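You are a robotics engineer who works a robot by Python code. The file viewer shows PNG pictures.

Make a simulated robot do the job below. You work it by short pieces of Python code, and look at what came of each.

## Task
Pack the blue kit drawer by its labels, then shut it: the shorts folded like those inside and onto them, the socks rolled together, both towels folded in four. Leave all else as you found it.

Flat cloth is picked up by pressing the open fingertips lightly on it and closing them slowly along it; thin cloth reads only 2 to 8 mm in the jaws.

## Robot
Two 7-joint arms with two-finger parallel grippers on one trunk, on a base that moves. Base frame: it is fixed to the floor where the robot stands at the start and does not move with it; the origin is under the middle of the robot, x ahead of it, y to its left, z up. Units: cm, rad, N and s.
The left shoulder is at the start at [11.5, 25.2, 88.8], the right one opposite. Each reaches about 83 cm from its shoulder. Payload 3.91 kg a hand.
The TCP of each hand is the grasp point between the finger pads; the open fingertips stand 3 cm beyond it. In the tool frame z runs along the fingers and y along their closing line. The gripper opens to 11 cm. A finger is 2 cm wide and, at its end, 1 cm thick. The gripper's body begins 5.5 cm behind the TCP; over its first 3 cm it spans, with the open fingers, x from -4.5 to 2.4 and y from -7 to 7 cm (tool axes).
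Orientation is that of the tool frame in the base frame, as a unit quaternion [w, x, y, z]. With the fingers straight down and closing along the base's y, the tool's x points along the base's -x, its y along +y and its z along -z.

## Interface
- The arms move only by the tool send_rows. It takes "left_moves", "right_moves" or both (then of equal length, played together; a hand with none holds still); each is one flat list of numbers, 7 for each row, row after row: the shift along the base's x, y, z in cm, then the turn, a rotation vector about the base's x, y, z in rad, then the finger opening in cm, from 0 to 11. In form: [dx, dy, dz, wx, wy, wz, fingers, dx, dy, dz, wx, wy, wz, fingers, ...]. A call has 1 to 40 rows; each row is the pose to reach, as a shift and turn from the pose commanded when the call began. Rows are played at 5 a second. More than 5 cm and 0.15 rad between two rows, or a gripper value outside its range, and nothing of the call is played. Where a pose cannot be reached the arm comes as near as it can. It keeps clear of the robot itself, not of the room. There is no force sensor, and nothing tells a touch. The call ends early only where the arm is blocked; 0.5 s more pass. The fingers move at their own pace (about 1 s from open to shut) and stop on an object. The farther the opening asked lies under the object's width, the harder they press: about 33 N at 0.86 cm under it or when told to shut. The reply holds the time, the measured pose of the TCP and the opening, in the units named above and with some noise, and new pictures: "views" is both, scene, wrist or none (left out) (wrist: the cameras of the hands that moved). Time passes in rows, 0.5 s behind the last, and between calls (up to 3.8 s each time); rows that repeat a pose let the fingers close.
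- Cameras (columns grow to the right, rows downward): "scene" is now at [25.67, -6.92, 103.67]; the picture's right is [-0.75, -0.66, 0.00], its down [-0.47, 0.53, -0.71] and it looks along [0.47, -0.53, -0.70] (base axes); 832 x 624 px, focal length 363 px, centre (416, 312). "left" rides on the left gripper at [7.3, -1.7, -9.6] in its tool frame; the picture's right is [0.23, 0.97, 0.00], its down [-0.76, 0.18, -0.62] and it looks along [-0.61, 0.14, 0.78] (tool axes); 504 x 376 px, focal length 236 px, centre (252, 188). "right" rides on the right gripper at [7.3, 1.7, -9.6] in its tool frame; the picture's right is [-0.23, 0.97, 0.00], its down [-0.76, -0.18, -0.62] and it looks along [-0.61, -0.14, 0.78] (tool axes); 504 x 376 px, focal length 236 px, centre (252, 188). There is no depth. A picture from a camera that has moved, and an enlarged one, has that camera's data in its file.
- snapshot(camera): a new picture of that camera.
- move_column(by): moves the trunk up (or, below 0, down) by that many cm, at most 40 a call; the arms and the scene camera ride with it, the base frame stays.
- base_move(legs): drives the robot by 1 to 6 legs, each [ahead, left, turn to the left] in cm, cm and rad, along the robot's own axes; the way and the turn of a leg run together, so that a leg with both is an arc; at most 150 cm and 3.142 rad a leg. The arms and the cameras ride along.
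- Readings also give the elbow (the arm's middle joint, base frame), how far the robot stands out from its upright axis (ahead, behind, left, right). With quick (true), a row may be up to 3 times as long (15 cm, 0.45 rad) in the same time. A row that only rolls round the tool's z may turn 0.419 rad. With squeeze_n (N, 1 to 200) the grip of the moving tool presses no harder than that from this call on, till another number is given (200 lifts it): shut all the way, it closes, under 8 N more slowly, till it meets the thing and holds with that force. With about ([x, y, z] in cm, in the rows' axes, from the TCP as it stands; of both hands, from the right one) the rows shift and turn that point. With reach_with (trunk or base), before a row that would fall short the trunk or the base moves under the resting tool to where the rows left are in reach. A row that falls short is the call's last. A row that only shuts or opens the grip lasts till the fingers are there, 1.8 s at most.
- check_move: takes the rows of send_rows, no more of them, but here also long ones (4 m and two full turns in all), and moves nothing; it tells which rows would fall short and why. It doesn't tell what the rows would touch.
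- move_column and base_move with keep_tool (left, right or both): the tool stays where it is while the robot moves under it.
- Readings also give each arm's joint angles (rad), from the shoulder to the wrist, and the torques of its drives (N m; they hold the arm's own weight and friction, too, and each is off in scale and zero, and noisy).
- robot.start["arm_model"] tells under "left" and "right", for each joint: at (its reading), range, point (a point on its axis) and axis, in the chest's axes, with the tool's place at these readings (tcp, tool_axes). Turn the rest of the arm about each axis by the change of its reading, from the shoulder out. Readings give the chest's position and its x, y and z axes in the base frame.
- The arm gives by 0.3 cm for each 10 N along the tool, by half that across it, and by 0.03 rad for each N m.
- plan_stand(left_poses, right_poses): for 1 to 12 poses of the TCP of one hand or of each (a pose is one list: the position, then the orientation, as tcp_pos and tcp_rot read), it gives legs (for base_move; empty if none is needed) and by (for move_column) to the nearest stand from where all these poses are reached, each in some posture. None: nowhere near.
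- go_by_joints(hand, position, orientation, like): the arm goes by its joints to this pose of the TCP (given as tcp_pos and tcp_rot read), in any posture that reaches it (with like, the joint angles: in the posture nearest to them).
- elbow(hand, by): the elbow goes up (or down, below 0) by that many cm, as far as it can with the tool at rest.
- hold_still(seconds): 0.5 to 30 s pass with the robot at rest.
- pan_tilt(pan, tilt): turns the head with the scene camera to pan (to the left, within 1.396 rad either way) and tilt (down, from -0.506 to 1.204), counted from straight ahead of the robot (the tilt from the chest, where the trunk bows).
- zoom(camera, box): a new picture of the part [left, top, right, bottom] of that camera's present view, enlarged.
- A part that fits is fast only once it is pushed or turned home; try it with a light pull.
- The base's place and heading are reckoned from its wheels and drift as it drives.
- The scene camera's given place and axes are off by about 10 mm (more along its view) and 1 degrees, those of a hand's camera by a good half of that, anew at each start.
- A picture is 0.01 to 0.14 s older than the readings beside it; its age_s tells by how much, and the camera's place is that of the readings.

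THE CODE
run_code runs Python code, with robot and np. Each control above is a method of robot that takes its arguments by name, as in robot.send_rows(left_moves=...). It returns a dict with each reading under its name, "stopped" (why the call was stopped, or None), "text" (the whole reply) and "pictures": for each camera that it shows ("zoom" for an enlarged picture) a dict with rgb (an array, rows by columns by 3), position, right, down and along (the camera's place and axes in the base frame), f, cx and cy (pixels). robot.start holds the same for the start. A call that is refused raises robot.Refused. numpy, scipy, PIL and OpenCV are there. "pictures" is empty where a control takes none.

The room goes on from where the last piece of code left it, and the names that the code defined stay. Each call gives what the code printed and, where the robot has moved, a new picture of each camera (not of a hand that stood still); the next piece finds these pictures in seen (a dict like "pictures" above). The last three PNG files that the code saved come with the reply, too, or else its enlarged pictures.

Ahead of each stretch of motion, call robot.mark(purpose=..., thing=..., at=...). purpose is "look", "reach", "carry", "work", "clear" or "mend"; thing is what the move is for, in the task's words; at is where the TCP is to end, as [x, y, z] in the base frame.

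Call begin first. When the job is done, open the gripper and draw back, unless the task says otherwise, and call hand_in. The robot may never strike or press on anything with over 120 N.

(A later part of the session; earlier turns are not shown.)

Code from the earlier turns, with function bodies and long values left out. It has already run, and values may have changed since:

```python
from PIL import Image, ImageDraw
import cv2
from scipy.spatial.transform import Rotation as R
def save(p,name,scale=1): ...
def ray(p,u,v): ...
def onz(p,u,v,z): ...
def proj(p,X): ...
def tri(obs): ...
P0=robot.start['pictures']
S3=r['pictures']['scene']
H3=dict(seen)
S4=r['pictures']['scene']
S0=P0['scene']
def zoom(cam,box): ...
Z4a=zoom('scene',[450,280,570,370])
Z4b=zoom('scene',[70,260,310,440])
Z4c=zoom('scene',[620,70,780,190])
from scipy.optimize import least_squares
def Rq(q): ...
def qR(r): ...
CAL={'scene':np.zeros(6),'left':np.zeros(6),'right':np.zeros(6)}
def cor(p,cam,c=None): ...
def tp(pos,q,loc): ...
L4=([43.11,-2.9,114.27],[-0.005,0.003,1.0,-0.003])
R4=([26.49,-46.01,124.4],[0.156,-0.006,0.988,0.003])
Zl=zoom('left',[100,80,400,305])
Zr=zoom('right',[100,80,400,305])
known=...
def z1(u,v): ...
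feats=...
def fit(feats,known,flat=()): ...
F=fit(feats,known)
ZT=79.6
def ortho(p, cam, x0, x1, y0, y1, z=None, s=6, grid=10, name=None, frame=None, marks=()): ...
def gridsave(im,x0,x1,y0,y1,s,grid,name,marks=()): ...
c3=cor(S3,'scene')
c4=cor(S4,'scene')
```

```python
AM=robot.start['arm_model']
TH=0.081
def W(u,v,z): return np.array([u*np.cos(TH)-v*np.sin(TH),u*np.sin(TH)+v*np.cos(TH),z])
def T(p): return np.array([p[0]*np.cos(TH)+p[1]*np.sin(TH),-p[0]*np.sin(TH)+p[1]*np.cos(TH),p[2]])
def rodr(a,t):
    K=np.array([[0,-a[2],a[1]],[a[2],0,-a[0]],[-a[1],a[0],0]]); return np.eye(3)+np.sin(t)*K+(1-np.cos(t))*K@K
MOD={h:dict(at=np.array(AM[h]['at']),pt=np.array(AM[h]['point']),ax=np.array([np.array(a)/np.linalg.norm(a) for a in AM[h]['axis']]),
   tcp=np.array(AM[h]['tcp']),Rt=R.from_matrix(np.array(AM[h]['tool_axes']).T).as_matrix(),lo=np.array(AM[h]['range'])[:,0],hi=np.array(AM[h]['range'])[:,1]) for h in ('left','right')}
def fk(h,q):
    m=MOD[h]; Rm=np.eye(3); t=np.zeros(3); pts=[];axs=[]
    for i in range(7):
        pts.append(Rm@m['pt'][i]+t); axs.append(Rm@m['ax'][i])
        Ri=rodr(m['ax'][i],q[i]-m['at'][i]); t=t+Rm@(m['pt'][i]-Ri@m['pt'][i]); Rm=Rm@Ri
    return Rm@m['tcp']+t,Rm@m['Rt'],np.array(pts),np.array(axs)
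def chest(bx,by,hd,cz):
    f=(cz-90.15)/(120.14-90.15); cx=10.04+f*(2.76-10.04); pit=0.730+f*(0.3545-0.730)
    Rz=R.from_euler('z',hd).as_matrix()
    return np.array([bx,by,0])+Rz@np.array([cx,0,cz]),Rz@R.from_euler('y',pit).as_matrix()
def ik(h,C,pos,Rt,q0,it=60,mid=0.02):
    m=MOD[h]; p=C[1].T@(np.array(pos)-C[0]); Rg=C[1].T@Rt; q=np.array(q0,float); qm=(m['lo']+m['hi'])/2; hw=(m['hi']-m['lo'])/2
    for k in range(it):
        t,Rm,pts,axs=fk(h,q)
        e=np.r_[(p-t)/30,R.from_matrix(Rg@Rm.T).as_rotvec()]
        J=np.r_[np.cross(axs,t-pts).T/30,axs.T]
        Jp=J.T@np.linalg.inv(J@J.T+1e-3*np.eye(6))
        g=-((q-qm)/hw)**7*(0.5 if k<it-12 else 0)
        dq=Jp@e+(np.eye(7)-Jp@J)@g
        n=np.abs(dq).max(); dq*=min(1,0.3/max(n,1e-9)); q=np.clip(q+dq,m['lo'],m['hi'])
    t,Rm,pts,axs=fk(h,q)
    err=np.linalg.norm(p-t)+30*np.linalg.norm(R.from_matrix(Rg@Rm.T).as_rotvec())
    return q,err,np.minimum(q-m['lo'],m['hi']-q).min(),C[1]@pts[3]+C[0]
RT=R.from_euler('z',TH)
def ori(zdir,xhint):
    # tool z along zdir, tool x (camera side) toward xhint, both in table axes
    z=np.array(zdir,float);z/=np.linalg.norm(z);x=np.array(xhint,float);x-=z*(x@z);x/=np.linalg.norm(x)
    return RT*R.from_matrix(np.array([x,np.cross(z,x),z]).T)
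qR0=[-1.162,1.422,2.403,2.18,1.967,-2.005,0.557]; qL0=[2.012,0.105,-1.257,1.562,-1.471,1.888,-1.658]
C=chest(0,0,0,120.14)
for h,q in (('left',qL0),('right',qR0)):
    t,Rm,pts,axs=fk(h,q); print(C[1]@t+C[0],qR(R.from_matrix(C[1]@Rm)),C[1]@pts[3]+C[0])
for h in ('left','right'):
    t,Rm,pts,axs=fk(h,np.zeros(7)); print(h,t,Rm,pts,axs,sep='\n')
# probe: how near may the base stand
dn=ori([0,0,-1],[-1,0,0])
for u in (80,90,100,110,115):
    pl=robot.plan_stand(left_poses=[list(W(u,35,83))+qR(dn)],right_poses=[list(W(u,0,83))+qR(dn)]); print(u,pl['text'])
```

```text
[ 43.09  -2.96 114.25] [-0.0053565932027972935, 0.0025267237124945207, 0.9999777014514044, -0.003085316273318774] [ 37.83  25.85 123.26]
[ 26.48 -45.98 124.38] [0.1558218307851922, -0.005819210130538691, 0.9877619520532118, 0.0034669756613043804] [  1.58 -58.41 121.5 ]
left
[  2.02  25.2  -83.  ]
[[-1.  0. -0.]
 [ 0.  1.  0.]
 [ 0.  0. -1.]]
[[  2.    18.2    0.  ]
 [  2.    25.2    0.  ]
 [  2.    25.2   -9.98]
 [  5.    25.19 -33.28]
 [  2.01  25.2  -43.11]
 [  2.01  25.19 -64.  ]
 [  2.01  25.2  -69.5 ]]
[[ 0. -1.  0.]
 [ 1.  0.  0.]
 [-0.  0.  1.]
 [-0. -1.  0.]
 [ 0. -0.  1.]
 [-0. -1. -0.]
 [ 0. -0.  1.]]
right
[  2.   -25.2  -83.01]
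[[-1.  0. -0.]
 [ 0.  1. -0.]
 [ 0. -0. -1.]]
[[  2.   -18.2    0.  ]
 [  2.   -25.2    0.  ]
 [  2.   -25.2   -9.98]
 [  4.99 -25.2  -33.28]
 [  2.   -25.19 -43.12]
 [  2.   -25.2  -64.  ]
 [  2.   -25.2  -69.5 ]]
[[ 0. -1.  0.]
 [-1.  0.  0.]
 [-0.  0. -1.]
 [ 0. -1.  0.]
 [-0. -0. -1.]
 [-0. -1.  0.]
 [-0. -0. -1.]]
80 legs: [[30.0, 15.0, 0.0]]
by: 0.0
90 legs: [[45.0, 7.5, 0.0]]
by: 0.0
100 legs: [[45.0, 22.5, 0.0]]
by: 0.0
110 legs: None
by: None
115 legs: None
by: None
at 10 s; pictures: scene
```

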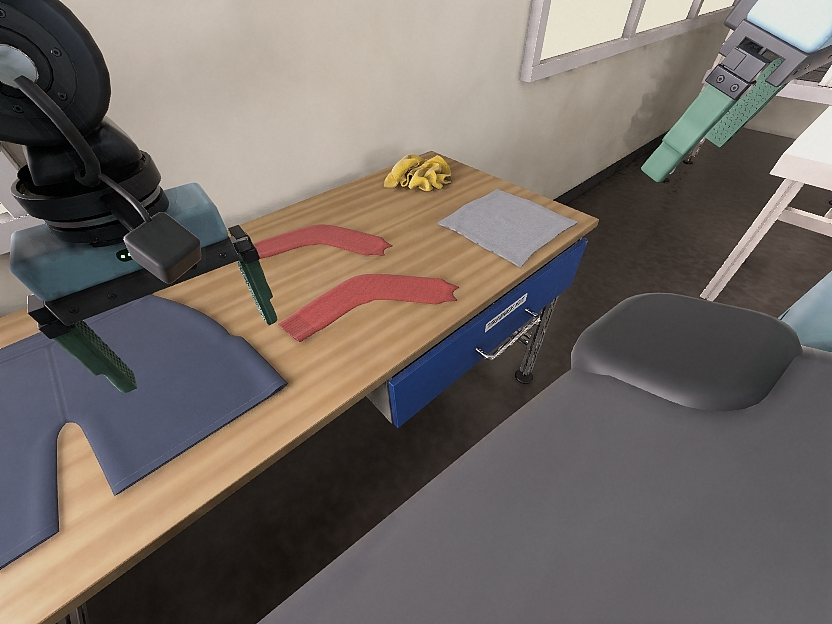

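```python
for p in ([-60,0,83],[-80,0,83],[-100,0,83],[-130,0,83],[0,130,100],[0,160,100],[105,0,83],[110,0,83],[115,0,83],[120,0,83],[110,-60,83],[100,-60,83]):
    pl=robot.plan_stand(left_poses=[p+qR(dn)]); print(p,pl['legs'],pl['by'])
rng=np.random.default_rng(0)
def ikall(h,C,pos,Rt,n=12):
    m=MOD[h]; out=[]
    for k in range(n):
        q,e,mg,el=ik(h,C,pos,Rt,rng.uniform(m['lo'],m['hi'])*0.8)
        if e<0.2: out.append((mg,q,el))
    return sorted(out,key=lambda a:-a[0])
def track(h,Cs,poses,q0,verbose=False):
    q=np.array(q0,float); we=0; wm=9; qs=[]
    for i,(p,r) in enumerate(poses):
        C=Cs[i] if isinstance(Cs,list) else Cs
        q,e,mg,el=ik(h,C,p,r.as_matrix(),q,it=20); we=max(we,e); wm=min(wm,mg); qs.append(q)
        if verbose: print(T(p),q,round(e,2),round(mg,2),T(el))
    return we,wm,q
from scipy.spatial.transform import Slerp
def lin(a,b,n):
    s=Slerp([0,1],R.concatenate([a[1],b[1]])); return [(a[0]+(b[0]-a[0])*t,s(t)) for t in np.linspace(0,1,n+1)[1:]]
Rnow=(np.array(R4[0]),Rq(R4[1]))
for cz in (100,110):
  for bu,bv in ((0,0),(0,-15),(-10,-30)):
    b=W(bu,bv,0); C=chest(b[0],b[1],TH,cz)
    for up in (1,-1):
      for pit in (0.5,):
        for yaw in (0,-0.4):
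            zd=[np.cos(pit)*np.cos(yaw),np.cos(pit)*np.sin(yaw),-np.sin(pit)]
            o=ori(zd,[0,up,0])
            a=ikall('right',C,W(42,-60,66.5),o.as_matrix(),5)
            if not a: print(cz,bu,bv,up,yaw,'none'); continue
            print(cz,bu,bv,up,yaw,round(a[0][0],2),a[0][1],track('right',C,lin((W(42,-60,66.5),o),(W(4,-60,66.5),o),8),a[0][1]))
```

```text
[-60, 0, 83] [[-22.5, -7.5, 0.0]] 0.0
[-80, 0, 83] [[-37.5, -15.0, 0.0]] 0.0
[-100, 0, 83] [[-60.0, -7.5, 0.0]] 0.0
[-130, 0, 83] [[-90.0, -7.5, 0.0]] 0.0
[0, 130, 100] [[0.0, 60.0, 0.0]] 0.0
[0, 160, 100] [[0.0, 90.0, 0.0]] 0.0
[105, 0, 83] [[45.0, -22.5, 0.0], [0.0, 0.0, -0.262]] 0.0
[110, 0, 83] [[45.0, -15.0, 0.0], [0.0, 0.0, -0.524]] 0.0
[115, 0, 83] [[45.0, -15.0, 0.0], [0.0, 0.0, -0.524]] 0.0
[120, 0, 83] [[45.0, -22.5, 0.0], [0.0, 0.0, -0.524]] 0.0
[110, -60, 83] [[37.5, -75.0, 0.0], [0.0, 0.0, -0.524]] -20.0
[100, -60, 83] [[45.0, -67.5, 0.0]] -10.0
100 0 0 1 0 0.73 [-0.25  0.92  0.58  1.79 -1.56  0.29 -2.14] (np.float64(6.471915827212142e-14), np.float64(0.0017236505027273807), array([-0.11,  0.03,  1.61,  1.68, -1.35,  1.58, -3.  ]))
100 0 0 1 -0.4 0.55 [ 0.57  1.74 -0.98  1.97 -0.61 -0.79 -2.41] (np.float64(7.485393737314299e-14), np.float64(0.18505868801600367), array([ 0.05,  1.64, -1.73,  1.9 , -1.28, -1.82, -1.76]))
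100 0 0 -1 0 0.73 [ 0.01  0.67  0.67  1.79 -1.74  0.62  0.94] (np.float64(5.409715792630823e-14), np.float64(0.4734827136300532), array([-0.45,  0.07,  1.29,  1.68, -1.02,  1.24,  0.  ]))
100 0 0 -1 -0.4 0.55 [-0.15  0.83  0.5   1.97  0.2  -0.52 -0.92] (np.float64(5.590873415619961e-14), np.float64(0.22286612260733685), array([-0.9 ,  0.15,  0.84,  1.9 , -0.19,  0.48, -0.65]))
100 0 -15 1 0 0.31 [ 0.12  0.25  0.57  2.2   0.82 -0.84  1.19] (np.float64(5.823894193093758e-14), np.float64(0.1247933177476303), array([-0.7 , -0.28,  1.01,  2.08,  2.2 , -1.03, -0.17]))
100 0 -15 1 -0.4 0.22 [ 0.12  0.24  0.36  2.29  0.05 -0.85  1.74] (np.float64(4.380783282098123e-14), np.float64(0.04287413442831278), array([-1.08, -0.05,  0.51,  2.22,  0.17,  0.43,  1.85]))
100 0 -15 -1 0 0.31 [-0.13  1.81 -0.38  2.2  -0.83 -0.89  0.88] (np.float64(5.0594639037544856e-14), np.float64(0.1735894148882262), array([-0.22,  1.54, -1.5 ,  2.08, -1.71, -1.79,  1.01]))
100 0 -15 -1 -0.4 0.22 [ 1.05  1.5  -1.37  2.29 -0.4  -1.19  0.28] (np.float64(5.688705791087471e-14), np.float64(0.04249571551140097), array([-0.26,  1.45, -1.42,  2.22, -1.45, -1.93,  0.85]))
100 -10 -30 1 0 0.34 [ 0.41  0.28 -0.01  2.17  0.1  -0.9   1.78] (np.float64(4.761689062705194), np.float64(0.0), array([-1.03,  0.11,  0.15,  2.48,  0.16,  0.22,  1.59]))
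100 -10 -30 1 -0.4 0.37 [ 0.47  0.08 -0.11  2.14 -0.48 -1.07  1.94] (np.float64(6.136836352694285), np.float64(0.0), array([-0.98, -0.4 ,  0.11,  2.51, -0.36,  0.15,  1.82]))
100 -10 -30 -1 0 0.34 [ 0.41  0.31 -0.03  2.17  0.08 -0.89 -1.32] (np.float64(4.776599741343286), np.float64(0.0), array([-1.02,  0.04,  0.18,  2.48, -0.19,  0.22, -1.2 ]))
100 -10 -30 -1 -0.4 0.37 [ 0.49  0.19 -0.18  2.14 -0.48 -1.12 -1.08] (np.float64(5.868006609950116), np.float64(0.0), array([-0.87,  0.53, -0.34,  2.51, -1.63, -0.97,  0.12]))
110 0 0 1 0 1.05 [-0.06  1.16 -0.1   1.46  0.86  0.19  1.87] (np.float64(4.658058146560096e-14), np.float64(0.23260043481501247), array([-0.92,  0.6 ,  0.46,  1.44,  0.16,  0.85,  2.19]))
110 0 0 1 -0.4 0.87 [ 0.05  0.58  0.35  1.64  0.3  -0.36  1.79] (np.float64(5.289858717088468e-14), np.float64(0.26466511577468577), array([-0.89,  0.37,  0.54,  1.67,  0.37,  0.49,  1.89]))
110 0 0 -1 0 1.05 [-0.07  1.01  0.07  1.46 -0.2   0.14 -0.36] (np.float64(5.771430668396806e-14), np.float64(0.48620916895401034), array([-0.64,  0.27,  0.86,  1.44, -0.68,  0.97, -0.39]))
110 0 0 -1 -0.4 0.87 [-0.01  0.73  0.22  1.64 -0.04 -0.34 -0.83] (np.float64(5.2596075303574405e-14), np.float64(0.40489082501782114), array([-0.75,  0.19,  0.72,  1.67, -0.31,  0.48, -0.72]))
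110 0 -15 1 0 0.65 [-0.03  0.51  0.22  1.87  0.67 -0.35  1.45] (np.float64(5.0971363110218204e-14), np.float64(0.1287944285221596), array([-1.02,  0.42,  0.28,  1.84,  0.3 ,  0.65,  1.8 ]))
110 0 -15 1 -0.4 0.57 [ 0.07  0.18  0.28  1.95 -0.09 -0.55  1.79] (np.float64(5.3950448456878835e-14), np.float64(0.23889923809728764), array([-0.91,  0.01,  0.41,  1.97,  0.19,  0.4 ,  1.71]))
110 0 -15 -1 0 0.65 [-0.02  0.48  0.25  1.87  0.72 -0.38 -1.77] (np.float64(6.316577128120124e-14), np.float64(0.15931746717958528), array([-0.99,  0.33,  0.35,  1.84,  0.1 ,  0.63, -1.18]))
110 0 -15 -1 -0.4 0.57 [ 0.01  0.5   0.05  1.95 -0.38 -0.64 -0.75] (np.float64(4.396207727825302e-14), np.float64(0.21665372361574536), array([-0.81, -0.18,  0.59,  1.97, -0.5 ,  0.43, -0.84]))
110 -10 -30 1 0 0.58 [ 0.31  0.18 -0.01  1.82  0.09 -0.58  1.66] (np.float64(6.759730105090053e-14), np.float64(0.28996874386243476), array([-0.83,  0.13,  0.08,  2.17,  0.16,  0.21,  1.56]))
110 -10 -30 1 -0.4 0.42 [ 0.36  0.02 -0.07  1.79 -0.61 -0.75  2.1 ] (np.float64(4.4095652095272943e-14), np.float64(0.011792733242050324), array([-0.77, -0.39,  0.18,  2.2 , -0.32,  0.16,  1.72]))
110 -10 -30 -1 0 0.7 [ 0.34  0.4  -0.21  1.82 -0.11 -0.58 -1.04] (np.float64(4.4636096720660846e-14), np.float64(0.28972882790517707), array([-0.82,  0.01,  0.16,  2.17, -0.48,  0.23, -0.99]))
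110 -10 -30 -1 -0.4 0.72 [ 0.61  0.6  -0.73  1.79 -0.53 -1.13 -0.34] (np.float64(6.329286369376174e-14), np.float64(0.2792582010683269), array([-0.46,  0.77, -0.73,  2.2 , -1.4 , -1.3 ,  0.21]))
at 10 s; pictures: scene
```

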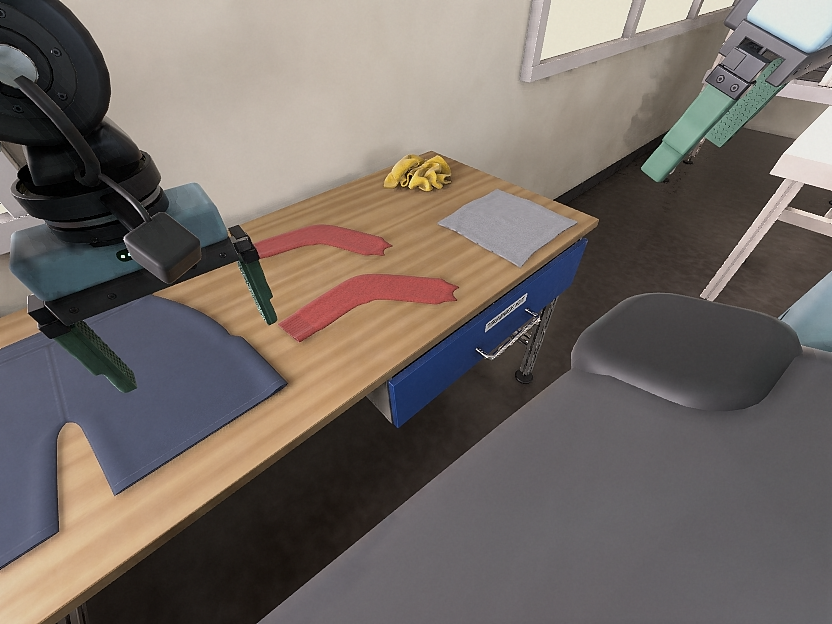

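```python
c0=cor(S0,'scene')
for uv in ((668,240),(599,133),(751,162),(795,219),(508,337)): print(uv,T(onz(c0,*uv,0)))
print('white corner',tri([(c0,733,71),(c4,771,173)]))
print('drawer side',T(onz(c0,367,381,61)),T(onz(c0,296,337,61)))
for hd,bx,by in ((-0.5,0,-15),(-0.65,0,-15),(-0.65,3,-12)):
  C=chest(bx,by,hd,110)
  for up in (1,-1):
    pit=0.4
    o=ori([np.cos(pit),0,-np.sin(pit)],[0,up,0])
    a=ikall('right',C,W(30,-62,71.5),o.as_matrix(),10)
    for mg,q,el in a[:4]:
        e1=track('right',C,lin((W(30,-62,71.5),o),(W(42,-62,66.5),o),4),q)
        e2=track('right',C,lin((W(42,-62,66.5),o),(W(2,-62,66.5),o),8),e1[2])
        print(hd,bx,by,up,round(mg,2),q,np.round(e1[:2],2),np.round(e2[:2],2),e2[2])
```

```text
(668, 240) [  17.54 -204.98    0.  ]
(599, 133) [  91.13 -335.45    0.  ]
(751, 162) [  -8.02 -335.83    0.  ]
(795, 219) [ -32.   -263.84    0.  ]
(508, 337) [  52.56 -101.19    0.  ]
white corner (array([  41.48, -194.45,   71.44]), [array([0.3, 0.2]), array([-0.3, -0.2])])
drawer side [ 48.39 -28.1   61.  ] [ 62.93 -27.67  61.  ]
-0.5 0 -15 1 0.66 [ 0.59  0.82 -0.63  1.85  0.5  -0.27  1.8 ] [0.   0.76] [0.   0.59] [-0.43  1.23 -0.24  1.9   0.83  0.52  1.45]
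-0.5 0 -15 1 0.66 [ 0.59  0.81 -0.63  1.85  0.51 -0.27  1.78] [0.   0.76] [0.   0.59] [-0.43  1.24 -0.25  1.9   0.83  0.52  1.45]
-0.5 0 -15 1 0.66 [ 0.47  0.66 -0.4   1.85  0.82 -0.39  1.32] [0.   0.76] [0.   0.59] [-0.24  1.36 -0.54  1.9   1.06  0.64  1.29]
-0.5 0 -15 1 0.64 [ 0.41  0.53 -0.26  1.85 -2.22  0.5  -2.04] [0.   0.62] [0.   0.59] [-0.    1.41 -0.82  1.9  -2.   -0.7  -1.9 ]
-0.5 0 -15 -1 0.66 [ 0.76  0.93 -0.89  1.85 -0.04 -0.23 -0.66] [0.   0.76] [0.   0.59] [-0.49  0.88  0.09  1.9  -0.2   0.39 -0.84]
-0.5 0 -15 -1 0.66 [ 0.83  0.96 -1.    1.85 -0.25 -0.24 -0.41] [0.   0.76] [0.   0.59] [-0.47  0.8   0.15  1.9  -0.46  0.42 -0.62]
-0.5 0 -15 -1 0.66 [ 0.51  0.73 -0.49  1.85  0.72 -0.33 -1.66] [0.   0.76] [0.   0.59] [-0.48  1.12 -0.11  1.9   0.57  0.44 -1.49]
-0.5 0 -15 -1 0.66 [ 1.22  1.03 -1.51  1.85 -0.78 -0.36  0.3 ] [0.   0.76] [0.   0.59] [ 0.18  1.43 -1.02  1.91 -1.96 -0.73  1.22]
-0.65 0 -15 1 0.77 [ 0.57  0.37 -0.34  1.74  0.96 -0.62  0.95] [0.   0.58] [0.   0.62] [-0.19  0.59  0.17  1.89  1.91 -0.65  0.  ]
-0.65 0 -15 1 0.64 [ 0.65  0.52 -0.53  1.74 -2.22  0.48 -1.99] [0.   0.64] [0.   0.62] [ 0.62  1.36 -1.31  1.89 -2.07 -0.53 -1.82]
-0.65 0 -15 1 0.64 [ 0.65  0.52 -0.53  1.74 -2.22  0.48 -1.99] [0.   0.64] [0.   0.62] [ 0.62  1.36 -1.31  1.89 -2.07 -0.53 -1.82]
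-0.65 0 -15 1 0.64 [ 0.65  0.53 -0.54  1.74 -2.23  0.47 -1.98] [0.   0.64] [0.   0.62] [ 0.62  1.36 -1.31  1.89 -2.07 -0.53 -1.82]
-0.65 0 -15 -1 0.78 [ 1.07  0.81 -1.2   1.74  0.02 -0.21 -0.67] [0.   0.82] [0.   0.62] [-0.17  1.06 -0.23  1.89 -0.08  0.31 -0.89]
-0.65 0 -15 -1 0.78 [ 0.81  0.69 -0.82  1.74  0.72 -0.31 -1.59] [0.  0.8] [0.   0.62] [ 0.02  1.24 -0.56  1.89  0.64  0.37 -1.5 ]
-0.65 0 -15 -1 0.78 [ 0.68  0.56 -0.59  1.74  0.9  -0.44 -1.92] [0.   0.78] [0.   0.62] [ 0.08  1.27 -0.64  1.89  0.72  0.39 -1.57]
-0.65 0 -15 -1 0.78 [ 1.36  0.84 -1.6   1.74 -0.65 -0.28  0.19] [0.   0.83] [0.   0.62] [-0.21  0.81  0.01  1.89 -0.88  0.44 -0.22]
-0.65 3 -12 1 0.77 [ 0.91  0.86 -0.99  1.75  0.65 -0.16  1.77] [0.   0.87] [0.   0.69] [ 0.45  1.4  -1.13  1.81  0.87  0.6   1.53]
-0.65 3 -12 1 0.77 [ 0.74  0.75 -0.72  1.75  1.02 -0.29  1.26] [0.   0.86] [0.   0.69] [ 0.69  1.42 -1.4   1.81  0.94  0.63  1.49]
-0.65 3 -12 1 0.77 [ 0.54  0.45 -0.29  1.75  1.11 -0.62  0.85] [0.   0.64] [0.   0.69] [-0.16  0.5   0.33  1.81  1.89 -0.86 -0.02]
-0.65 3 -12 1 0.77 [ 0.54  0.47 -0.3   1.75  1.11 -0.61  0.86] [0.   0.64] [0.   0.69] [-0.16  0.5   0.33  1.81  1.89 -0.86 -0.02]
-0.65 3 -12 -1 0.77 [ 0.93  0.87 -1.02  1.75  0.58 -0.15 -1.29] [0.   0.87] [0.   0.69] [ 0.05  1.34 -0.65  1.81  0.67  0.52 -1.46]
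-0.65 3 -12 -1 0.77 [ 1.21  0.93 -1.41  1.75 -0.65 -0.16  0.11] [0.   0.87] [0.   0.69] [-0.26  0.89  0.05  1.81 -0.64  0.51 -0.41]
-0.65 3 -12 -1 0.77 [ 0.68  0.7  -0.63  1.75  1.08 -0.35 -2.  ] [0.   0.87] [0.   0.69] [ 0.38  1.4  -1.05  1.81  0.85  0.59 -1.59]
-0.65 3 -12 -1 0.77 [ 0.67  0.69 -0.6   1.75  1.09 -0.37 -2.02] [0.   0.87] [0.   0.69] [ 0.38  1.4  -1.05  1.81  0.85  0.59 -1.59]
at 10 s; pictures: none, as the robot has not moved
```

```python
OFF=np.zeros(2)
def W(u,v,z): return np.array([OFF[0]+u*np.cos(TH)-v*np.sin(TH),OFF[1]+u*np.sin(TH)+v*np.cos(TH),z])
def T(p):
    x,y=p[0]-OFF[0],p[1]-OFF[1]; return np.array([x*np.cos(TH)+y*np.sin(TH),-x*np.sin(TH)+y*np.cos(TH),p[2]])
def ori(zdir,xhint):
    z=np.array(zdir,float);z/=np.linalg.norm(z);x=np.array(xhint,float);x-=z*(x@z);x/=np.linalg.norm(x)
    return R.from_euler('z',TH)*R.from_matrix(np.array([x,np.cross(z,x),z]).T)
ST={}; CMD={}; GR={'left':11.0,'right':11.0}
def upd(r,reset=()):
    ST.update({k:v for k,v in r.items() if k not in('pictures',)})
    for h in reset: CMD[h]=(np.array(ST[h+'_tcp_pos'],float),Rq(ST[h+'_tcp_rot']))
    if r.get('stopped'): print('STOPPED:',r['stopped'])
    keys=tuple(k for k in r if k not in('text','pictures','stopped'))
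    ex=[l for l in r['text'].split('\n') if l.strip() and not l.startswith(keys)]
    if ex: print('|',' / '.join(ex))
    return r
def show(hs=('left','right')):
    for h in hs:
        p=np.array(ST[h+'_tcp_pos']); 
        print(h,'T',T(p),'cmd-meas',CMD[h][0]-p,'rot',round((CMD[h][1]*Rq(ST[h+'_tcp_rot']).inv()).magnitude(),3),'w',ST[h+'_gripper_width'],'q',np.array(ST[h+'_joint angles']),'tq',np.array(ST[h+'_joint torques']),'elb',T(ST[h+'_elbow']))
    b=ST['robot x, y, heading']; print('base',T([b[0],b[1],0])[:2],round(b[2]-TH,3),'chest z',ST['chest position'][2],'t',ST['time_s'],'out',ST['stands out'])
def Cnow(): return np.array(ST['chest position']),R.from_matrix(np.array(ST['chest axes']).T).as_matrix()
def leg(a,b):
    th=b[2]-a[2]; c,s=np.cos(a[2]),np.sin(a[2]); d=np.array([[c,s],[-s,c]])@(np.array(b[:2])-a[:2])
    if abs(th)>1e-4:
        V=np.array([[np.sin(th),-(1-np.cos(th))],[1-np.cos(th),np.sin(th)]])/th; d=np.linalg.solve(V,d)
    return [float(d[0]),float(d[1]),float(th)]
def drive(*stands,**kw):
    a=np.array(ST['robot x, y, heading'],float); legs=[]
    for u,v,hd in stands:
        p=W(u,v,0); b=np.array([p[0],p[1],hd+TH]); legs.append(leg(a,b)); a=b
    return upd(robot.base_move(legs=legs,**kw),('left','right'))
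def column(z,**kw): return upd(robot.move_column(by=float(z-ST['chest position'][2]),**kw),('left','right'))
def mark(purpose,thing,at): robot.mark(purpose=purpose,thing=thing,at=[round(float(a),1) for a in at])
def head(pan,tilt): return upd(robot.pan_tilt(pan=float(pan),tilt=float(tilt)))['pictures']['scene']
def snap(cam): return robot.snapshot(camera=cam)['pictures'][cam]
ST['robot x, y, heading']=[0.02,0.07,0.0]; ST['chest position']=[2.76,0,120.14]
mark('reach','drawer handle',W(30,-62,71.5))
r=drive((-1.2,-15,-0.68)); r=column(110); show()
S5=snap('scene'); save(S5,'s5.png')
pit=0.4; oH=ori([np.cos(pit),0,-np.sin(pit)],[0,-1,0])
C=Cnow(); q0=np.array(ST['right_joint angles'])
for up in (1,-1):
  o=ori([np.cos(pit),0,-np.sin(pit)],[0,up,0])
  for mg,q,el in ikall('right',C,W(30,-62,71.5),o.as_matrix(),10)[:5]:
    pts=np.array([T(C[1]@fk('right',q0+(q-q0)*t)[0]+C[0]) for t in np.linspace(0,1,11)])
    print(up,round(mg,2),q,np.abs(q-q0).sum().round(1),pts.max(0),pts.min(0))
  print('rows',track('right',C,lin(CMD['right'],(W(30,-62,71.5),o),20),q0))
```

```text
left T [ 30.06 -44.45 104.37] cmd-meas [0. 0. 0.] rot 0.0 w 11.0 q [ 2.17  0.09 -1.19  1.65 -1.47  1.95 -1.56] tq [15.85  0.07  8.64 -2.03  0.1  -0.37 -0.23] elb [ 46.36 -20.92 111.62]
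right T [-10.14 -67.08 114.4 ] cmd-meas [0. 0. 0.] rot 0.0 w 11.0 q [-1.07  1.35  2.54  2.2   2.05 -2.01  0.55] tq [ 1.11 -0.92  4.62 -1.34 -0.11  0.21 -0.09] elb [-36.93 -60.61 111.09]
base [ -1.25 -14.58] -0.698 chest z 109.47 t 14.3 out [49.0, 31.0, 32.0, 65.0]
1 0.72 [ 0.76  0.69 -0.68  1.8   0.75 -0.35  1.49] 10.0 [ 30.   -62.   114.41] [-10.19 -84.01  71.5 ]
1 0.72 [ 0.71  0.64 -0.59  1.8   0.82 -0.4   1.35] 9.7 [ 30.   -62.   114.41] [-10.45 -83.49  71.39]
1 0.62 [ 0.54  0.22 -0.12  1.8   0.93 -0.78  0.81] 8.4 [ 30.   -62.   114.41] [-17.97 -80.77  68.67]
1 0.62 [ 0.64  0.54 -0.45  1.8  -2.24  0.5  -1.98] 15.2 [ 30.   -62.   114.41] [-22.57 -96.34  71.5 ]
1 0.54 [ 1.6   0.89 -1.85  1.8   2.32  0.4   0.48] 10.7 [ 31.13 -61.13 114.41] [-10.19 -73.44  71.5 ]
rows (np.float64(41.909914529005405), np.float64(0.0), array([-1.15,  2.19,  1.26,  1.99, -0.61, -0.56,  3.  ]))
-1 0.72 [ 1.04  0.85 -1.1   1.8   0.07 -0.23 -0.74] 11.7 [ 30.   -62.   114.41] [-10.19 -87.78  71.5 ]
-1 0.72 [ 1.23  0.9  -1.37  1.8  -0.4  -0.25 -0.15] 12.0 [ 30.   -62.   114.41] [-10.19 -89.85  71.5 ]
-1 0.66 [ 0.55  0.31 -0.21  1.8  -2.2   0.7   0.89] 13.1 [ 30.   -62.   114.63] [-27.02 -94.84  71.5 ]
-1 0.65 [ 0.59  0.44 -0.34  1.8  -2.21  0.59  1.03] 13.2 [ 30.   -62.   114.41] [-24.46 -95.77  71.5 ]
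-1 0.03 [ 1.19  0.89 -1.31  1.8   2.83  0.24  2.87] 12.3 [ 30.   -62.   114.41] [-10.19 -73.39  71.5 ]
rows (np.float64(13.17307739478758), np.float64(0.0), array([-1.09,  2.49,  0.61,  1.8 , -0.94, -0.75,  0.99]))
at 14 s; pictures: scene, right, left, s5.png
```

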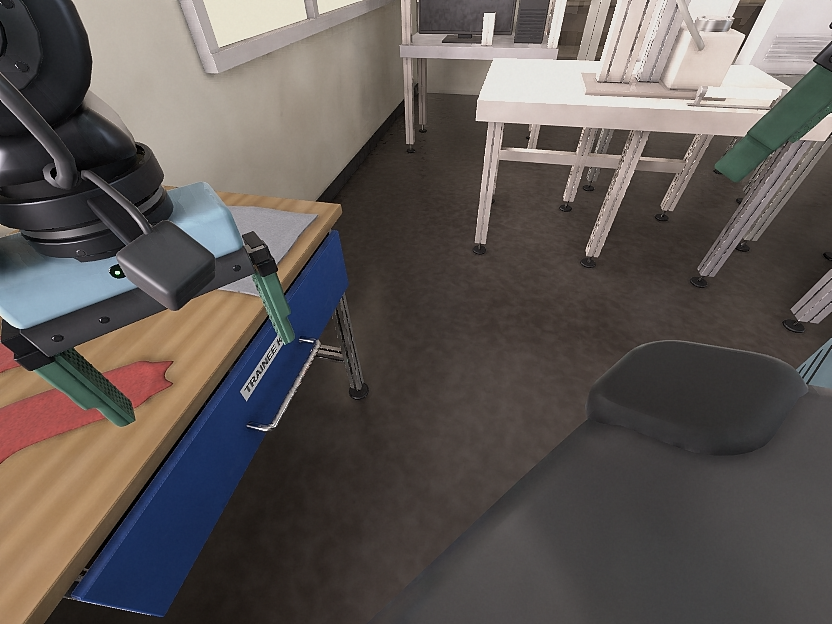

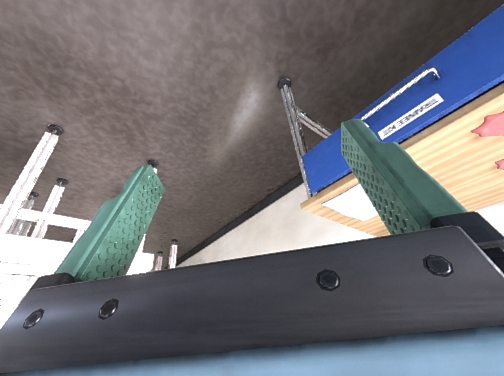

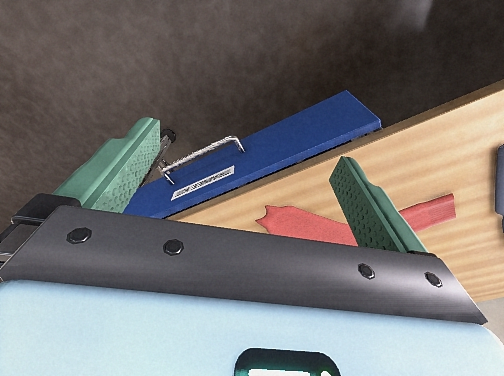

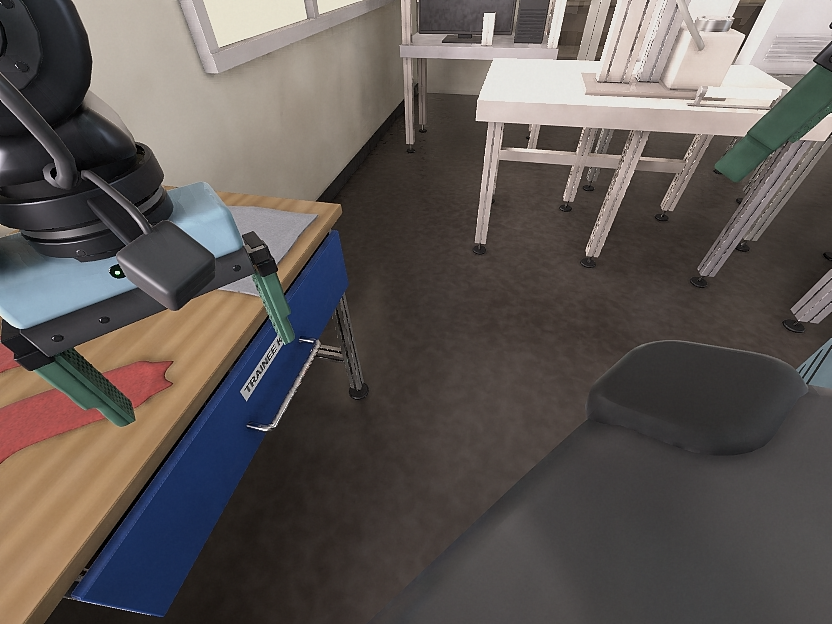

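```python
oH=ori([np.cos(pit),0,-np.sin(pit)],[0,1,0])
def joints(h,pos,o,like=None):
    kw={} if like is None else dict(like=[float(a) for a in like])
    return upd(robot.go_by_joints(hand=h,position=[float(a) for a in pos],orientation=qR(o),**kw),(h,))
c5=cor(S5,'scene'); print([proj(c5,F[n]) for n in ('hL','hR','hLb','tabRF','toe1','toe2')])
mark('reach','drawer handle',W(42,-62,66.5))
r=joints('right',W(30,-62,71.5),oH,[0.76,0.69,-0.68,1.8,0.75,-0.35,1.49]); show()
Za=zoom('scene',[220,310,380,450]); save(Za,'z1.png'); Hr=snap('right'); save(Hr,'z2.png',2)
print([proj(cor(Za,'scene'),F[n]) for n in ('hL','hR','hLb','hRb')])
print([proj(cor(Hr,'right'),F[n])*2 for n in ('hL','hR','hLb','hRb')])
```

```text
[array([266.87, 430.62]), array([314.67, 343.38]), array([246.91, 426.99]), array([337.45, 206.16]), array([168.62, 385.73]), array([169.3, 362.4])]
left T [ 30.11 -44.48 104.25] cmd-meas [-0.05  0.03  0.12] rot 0.002 w 11.0 q [ 2.16  0.09 -1.18  1.65 -1.48  1.95 -1.56] tq [16.63 -0.5   8.81 -1.78  0.15 -0.33 -0.25] elb [ 46.27 -20.92 111.4 ]
right T [ 29.96 -62.06  71.53] cmd-meas [0. 0. 0.] rot 0.0 w 11.0 q [ 0.75  0.69 -0.68  1.79  0.75 -0.35  1.48] tq [13.62  6.86  5.82  5.3   0.06  0.59 -0.01] elb [-18.06 -59.23  82.9 ]
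base [ -1.25 -14.58] -0.698 chest z 109.65 t 20.9 out [59.0, 31.0, 32.0, 53.0]
[array([268.99, 539.11]), array([481.48, 150.71]), array([180.2 , 522.92]), array([407.13, 134.1 ])]
[array([457.84, -28.29]), array([546.84, 382.38]), array([485.28, -23.45]), array([559.61, 348.67])]
at 21 s; pictures: scene, right, z1.png, z2.png
```

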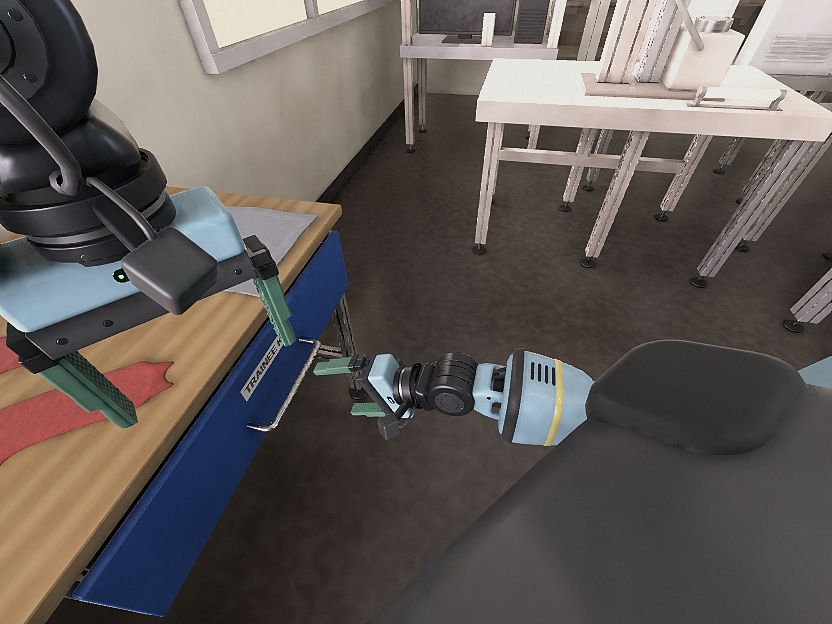

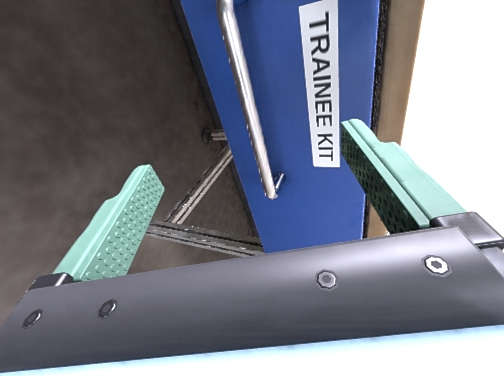

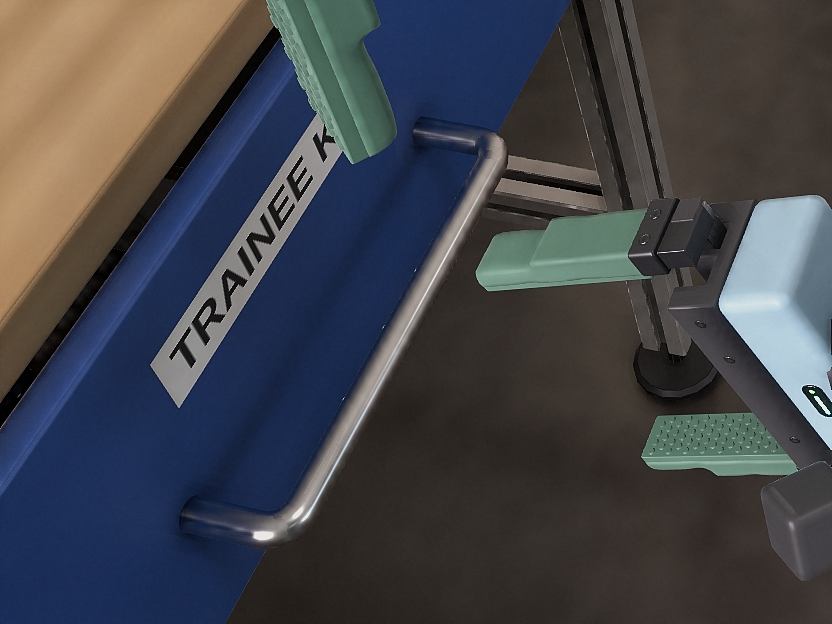

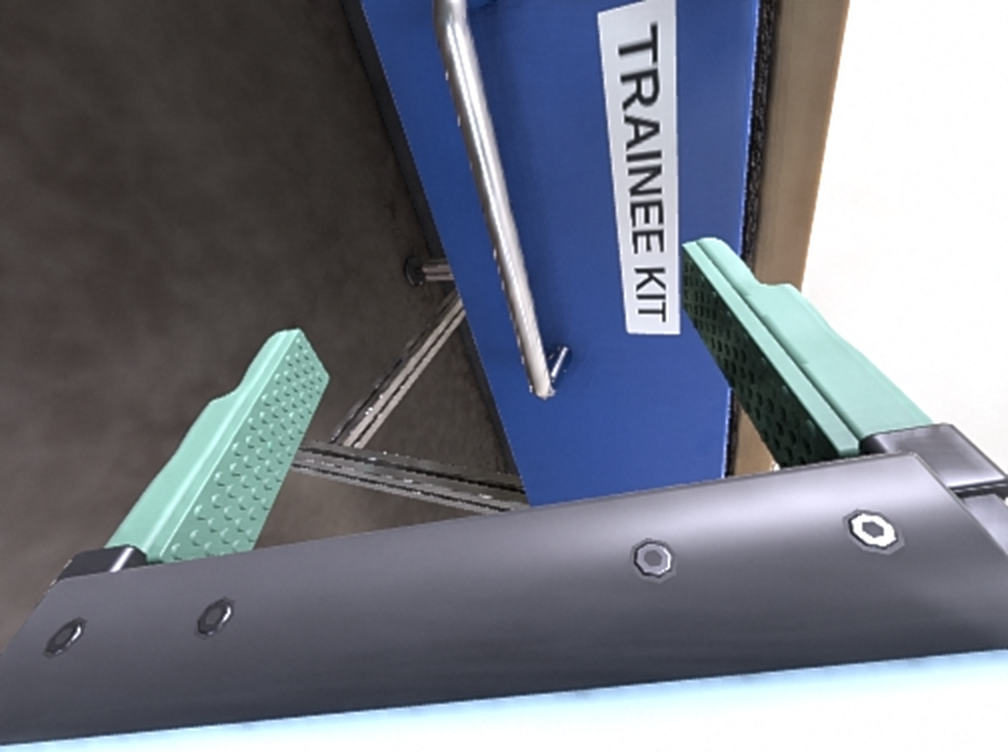

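```python
ca=cor(Za,'scene'); cr=cor(Hr,'right')
hR_=tri([(ca,493,147),(cr,543/2,388/2)]); hRb_=tri([(ca,417,132),(cr,564/2,350/2)]); hL_=tri([(ca,285,528),(cr,450/2,0)])
print(T(hR_[0]),hR_[1],T(hRb_[0]),hRb_[1],T(hL_[0]),hL_[1])
def ease(t): return t*t*(3-2*t)
def prof(n,a=0.3,e0=True,e1=True):
    t=(np.arange(n)+.5)/n; v=np.ones(n)
    if e0: v=np.minimum(v,0.25+0.75*t/a)
    if e1: v=np.minimum(v,0.25+0.75*(1-t)/a)
    return np.cumsum(v)/v.sum()
def cur(h): return (CMD[h][0].copy(),CMD[h][1],GR[h])
def curve(a,b,c0=None,c1=None,n=None,v=4.0,w=0.13,e0=True,e1=True,rs=(0,1),gs=(0,1)):
    """a,b=(pos,rot,open); cubic Bezier with control offsets c0,c1 (world); returns list of poses"""
    p0,p3=np.array(a[0],float),np.array(b[0],float)
    p1=p0+(np.array(c0) if c0 is not None else (p3-p0)/3); p2=p3+(np.array(c1) if c1 is not None else (p0-p3)/3)
    t=np.linspace(0,1,201)[:,None]; P=(1-t)**3*p0+3*(1-t)**2*t*p1+3*(1-t)*t**2*p2+t**3*p3
    s=np.r_[0,np.cumsum(np.linalg.norm(np.diff(P,axis=0),axis=1))]; L=s[-1]
    rv=(b[1]*a[1].inv()).as_rotvec(); A=np.linalg.norm(rv)
    if n is None:
        n=1
        while True:
            d=np.diff(np.r_[0,prof(n,e0=e0,e1=e1)]).max()
            if d*L<=v and d*A/(rs[1]-rs[0])<=w or (n==1 and L<=v*.5 and A<=w*.5): break
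            n+=1
    out=[]
    for f in prof(n,e0=e0,e1=e1):
        p=np.array([np.interp(f*L,s,P[:,k]) for k in range(3)]) if L>1e-6 else p0
        fr=np.clip((f-rs[0])/(rs[1]-rs[0]),0,1); fg=np.clip((f-gs[0])/(gs[1]-gs[0]),0,1)
        out.append((p,R.from_rotvec(rv*fr)*a[1],a[2]+(b[2]-a[2])*fg))
    return out
def rows_of(h,poses):
    p0,r0=CMD[h]; o=[]
    for p,r,g in poses: o+=[float(x) for x in np.r_[p-p0,(r*r0.inv()).as_rotvec(),np.clip(g,0,11)]]
    return o
def pad(a,n): return a+[a[-1]]*(n-len(a))
def check(left=None,right=None):
    d={h:p for h,p in (('left',left),('right',right)) if p}; n=max(len(p) for p in d.values())
    idx=np.unique(np.linspace(0,n-1,min(n,40)).round().astype(int))
    r=robot.check_move(**{h+'_moves':rows_of(h,[pad(p,n)[i] for i in idx]) for h,p in d.items()}); return r['text']
def play(left=None,right=None,**kw):
    d={h:p for h,p in (('left',left),('right',right)) if p}; n=max(len(p) for p in d.values())
    d={h:pad(p,n) for h,p in d.items()}
    for i in range(0,n,40):
        r=upd(robot.send_rows(**{h+'_moves':rows_of(h,p[i:i+40]) for h,p in d.items()},**kw))
        for h,p in d.items():
            e=p[i:i+40][-1]; CMD[h]=(np.array(e[0],float),e[1]); GR[h]=float(e[2])
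        if r.get('stopped') or any(np.linalg.norm(CMD[h][0]-ST[h+'_tcp_pos'])>2.0 for h in d):
            print('FELL SHORT / STOPPED'); 
            for h in d: CMD[h]=(np.array(ST[h+'_tcp_pos'],float),Rq(ST[h+'_tcp_rot']))
            show(); raise RuntimeError('short')
    return r
hc=(hR_[0]+hL_[0])/2; tc=T(hc); zd=oH.apply([0,0,1])
g=W(tc[0],-62.5,tc[2])-0.9*zd; print(T(g))
a=cur('right'); path=curve(a,(g,oH,4.5),c1=-4*zd,v=3,gs=(0,0.6))
print(check(right=path))
mark('reach','drawer handle',g)
play(right=path); play(right=[(g,oH,0)],squeeze_n=45); show(['right'])
```

```text
[ 42.61 -73.83  66.42] [array([-1.8,  1.3]), array([0.1, 0.8])] [ 46.34 -73.72  66.65] [array([-1.9,  1.7]), array([0.2, 0.9])] [ 42.54 -54.56  66.5 ] [array([0. , 0.6]), array([0.3, 0.3])]
[ 41.75 -62.5   66.81]
every row is in reach
right T [ 41.75 -62.48  66.66] cmd-meas [-0.   -0.02  0.15] rot 0.004 w 1.39 q [ 1.08  0.42 -0.94  1.27  0.95 -0.2   1.3 ] tq [23.28 -1.01  8.05  6.65  0.29  1.34  0.25] elb [ -5.19 -58.98  82.7 ]
base [ -1.26 -14.58] -0.698 chest z 109.64 t 23.7 out [67.0, 31.0, 32.0, 44.0]
at 24 s; pictures: scene, right
```

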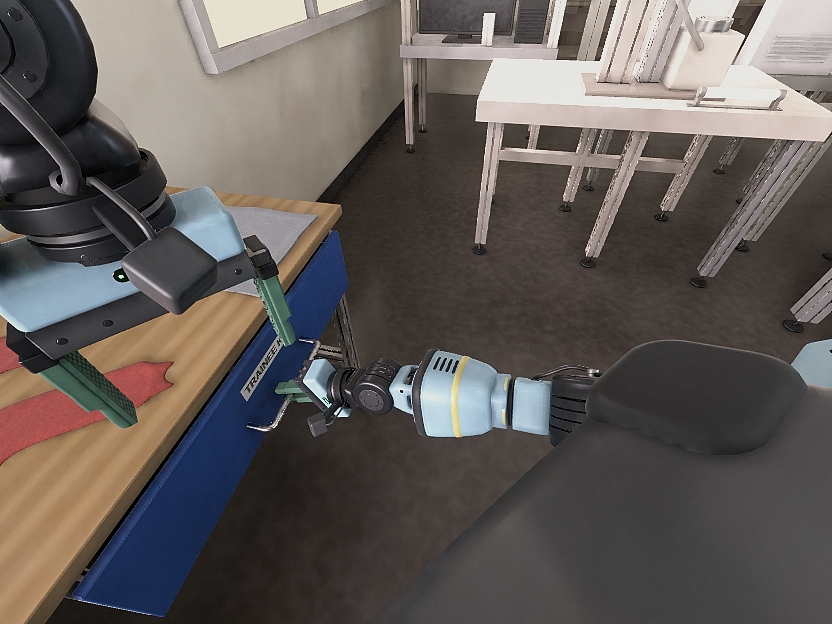

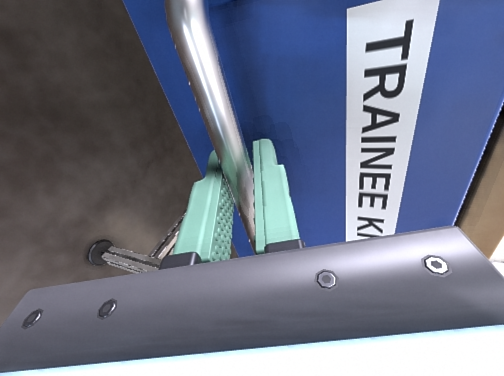

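```python
tg=T(g); g2=W(tg[0]-30,tg[1],tg[2])
path=curve(cur('right'),(g2,oH,0),v=2.5); print(check(right=path))
mark('work','drawer',g2)
play(right=path); show(['right'])
S6=snap('scene'); save(S6,'s6.png',1.5)
```

```text
every row is in reach
right T [ 12.03 -62.02  66.8 ] cmd-meas [-0.25 -0.5   0.01] rot 0.007 w 1.39 q [ 0.38  1.12 -0.72  1.9   0.89  0.16  1.42] tq [10.03 16.09 11.18  3.66  0.38  1.54  0.01] elb [-30.43 -61.05  92.21]
base [ -1.26 -14.58] -0.698 chest z 109.73 t 27.2 out [49.0, 31.0, 32.0, 62.0]
at 27 s; pictures: scene, right, s6.png
```

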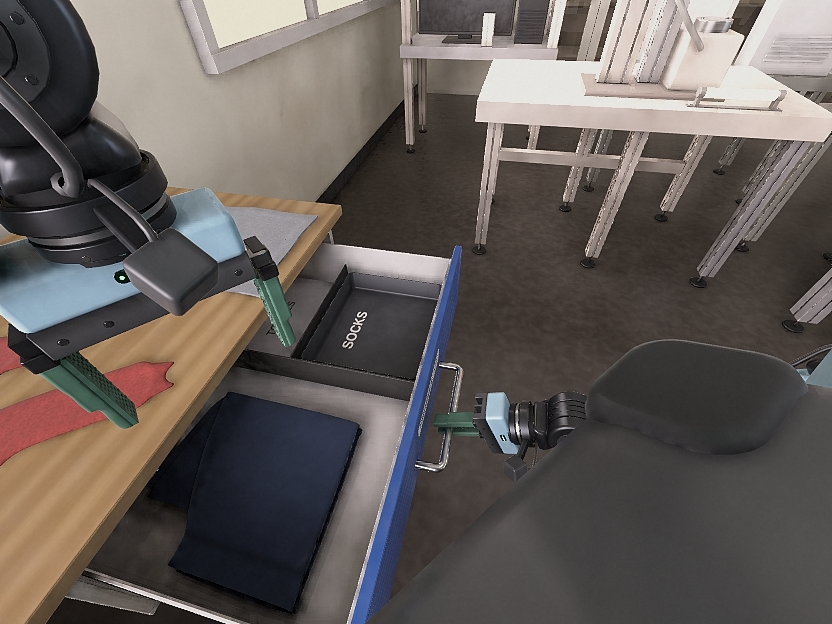

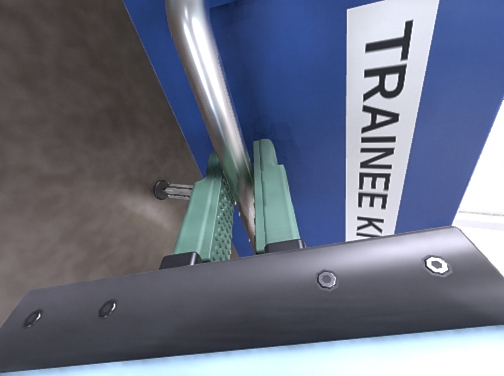

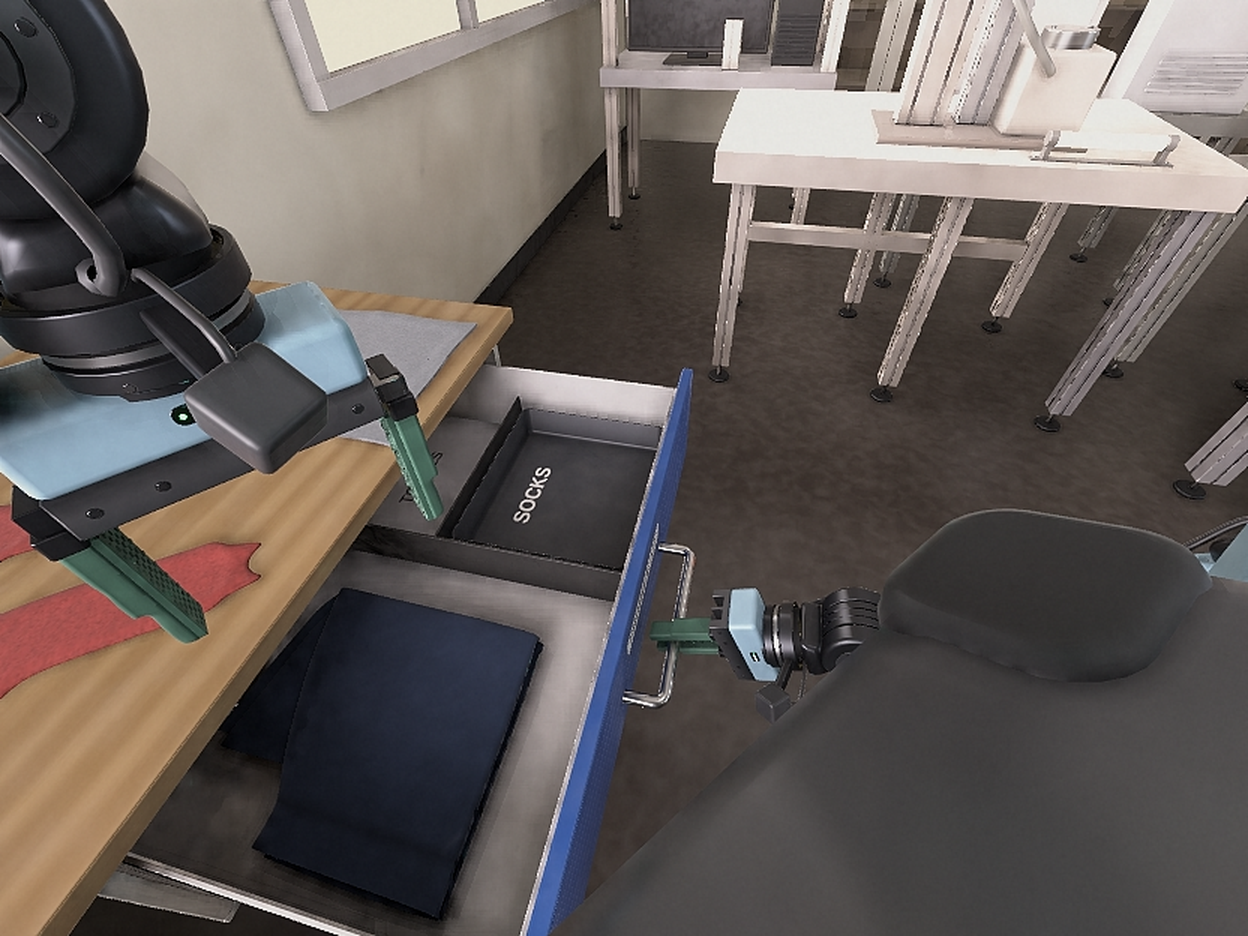

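```python
def bright(p,g=0.55):
    q=dict(p); q['rgb']=(255*(np.asarray(p['rgb'])/255.)**g).astype(np.uint8); return q
Zb=zoom('scene',[40,350,400,620]); save(bright(Zb),'z1.png',1.4)
Zc=zoom('scene',[220,220,480,415]); save(bright(Zc),'z2.png')
Hl=snap('left'); save(bright(Hl,0.7),'z3.png',2)
c6=cor(S6,'scene')
for n,uv in dict(frontTR=(458,246),tabRF=(341,205),edge1=(40,622),edge2=(240,355)).items(): print(n,T(onz(c6,*uv,79.4)),T(onz(c6,*uv,76.5)))
```

```text
frontTR [ 17.31 -95.47  79.4 ] [ 17.74 -99.55  76.5 ]
tabRF [  47.84 -106.53   79.4 ] [  50.23 -111.31   76.5 ]
edge1 [ 47.3  -26.71  79.4 ] [ 49.65 -26.36  76.5 ]
edge2 [ 46.39 -59.73  79.4 ] [ 48.69 -61.51  76.5 ]
at 27 s; pictures: z1.png, z2.png, z3.png
```

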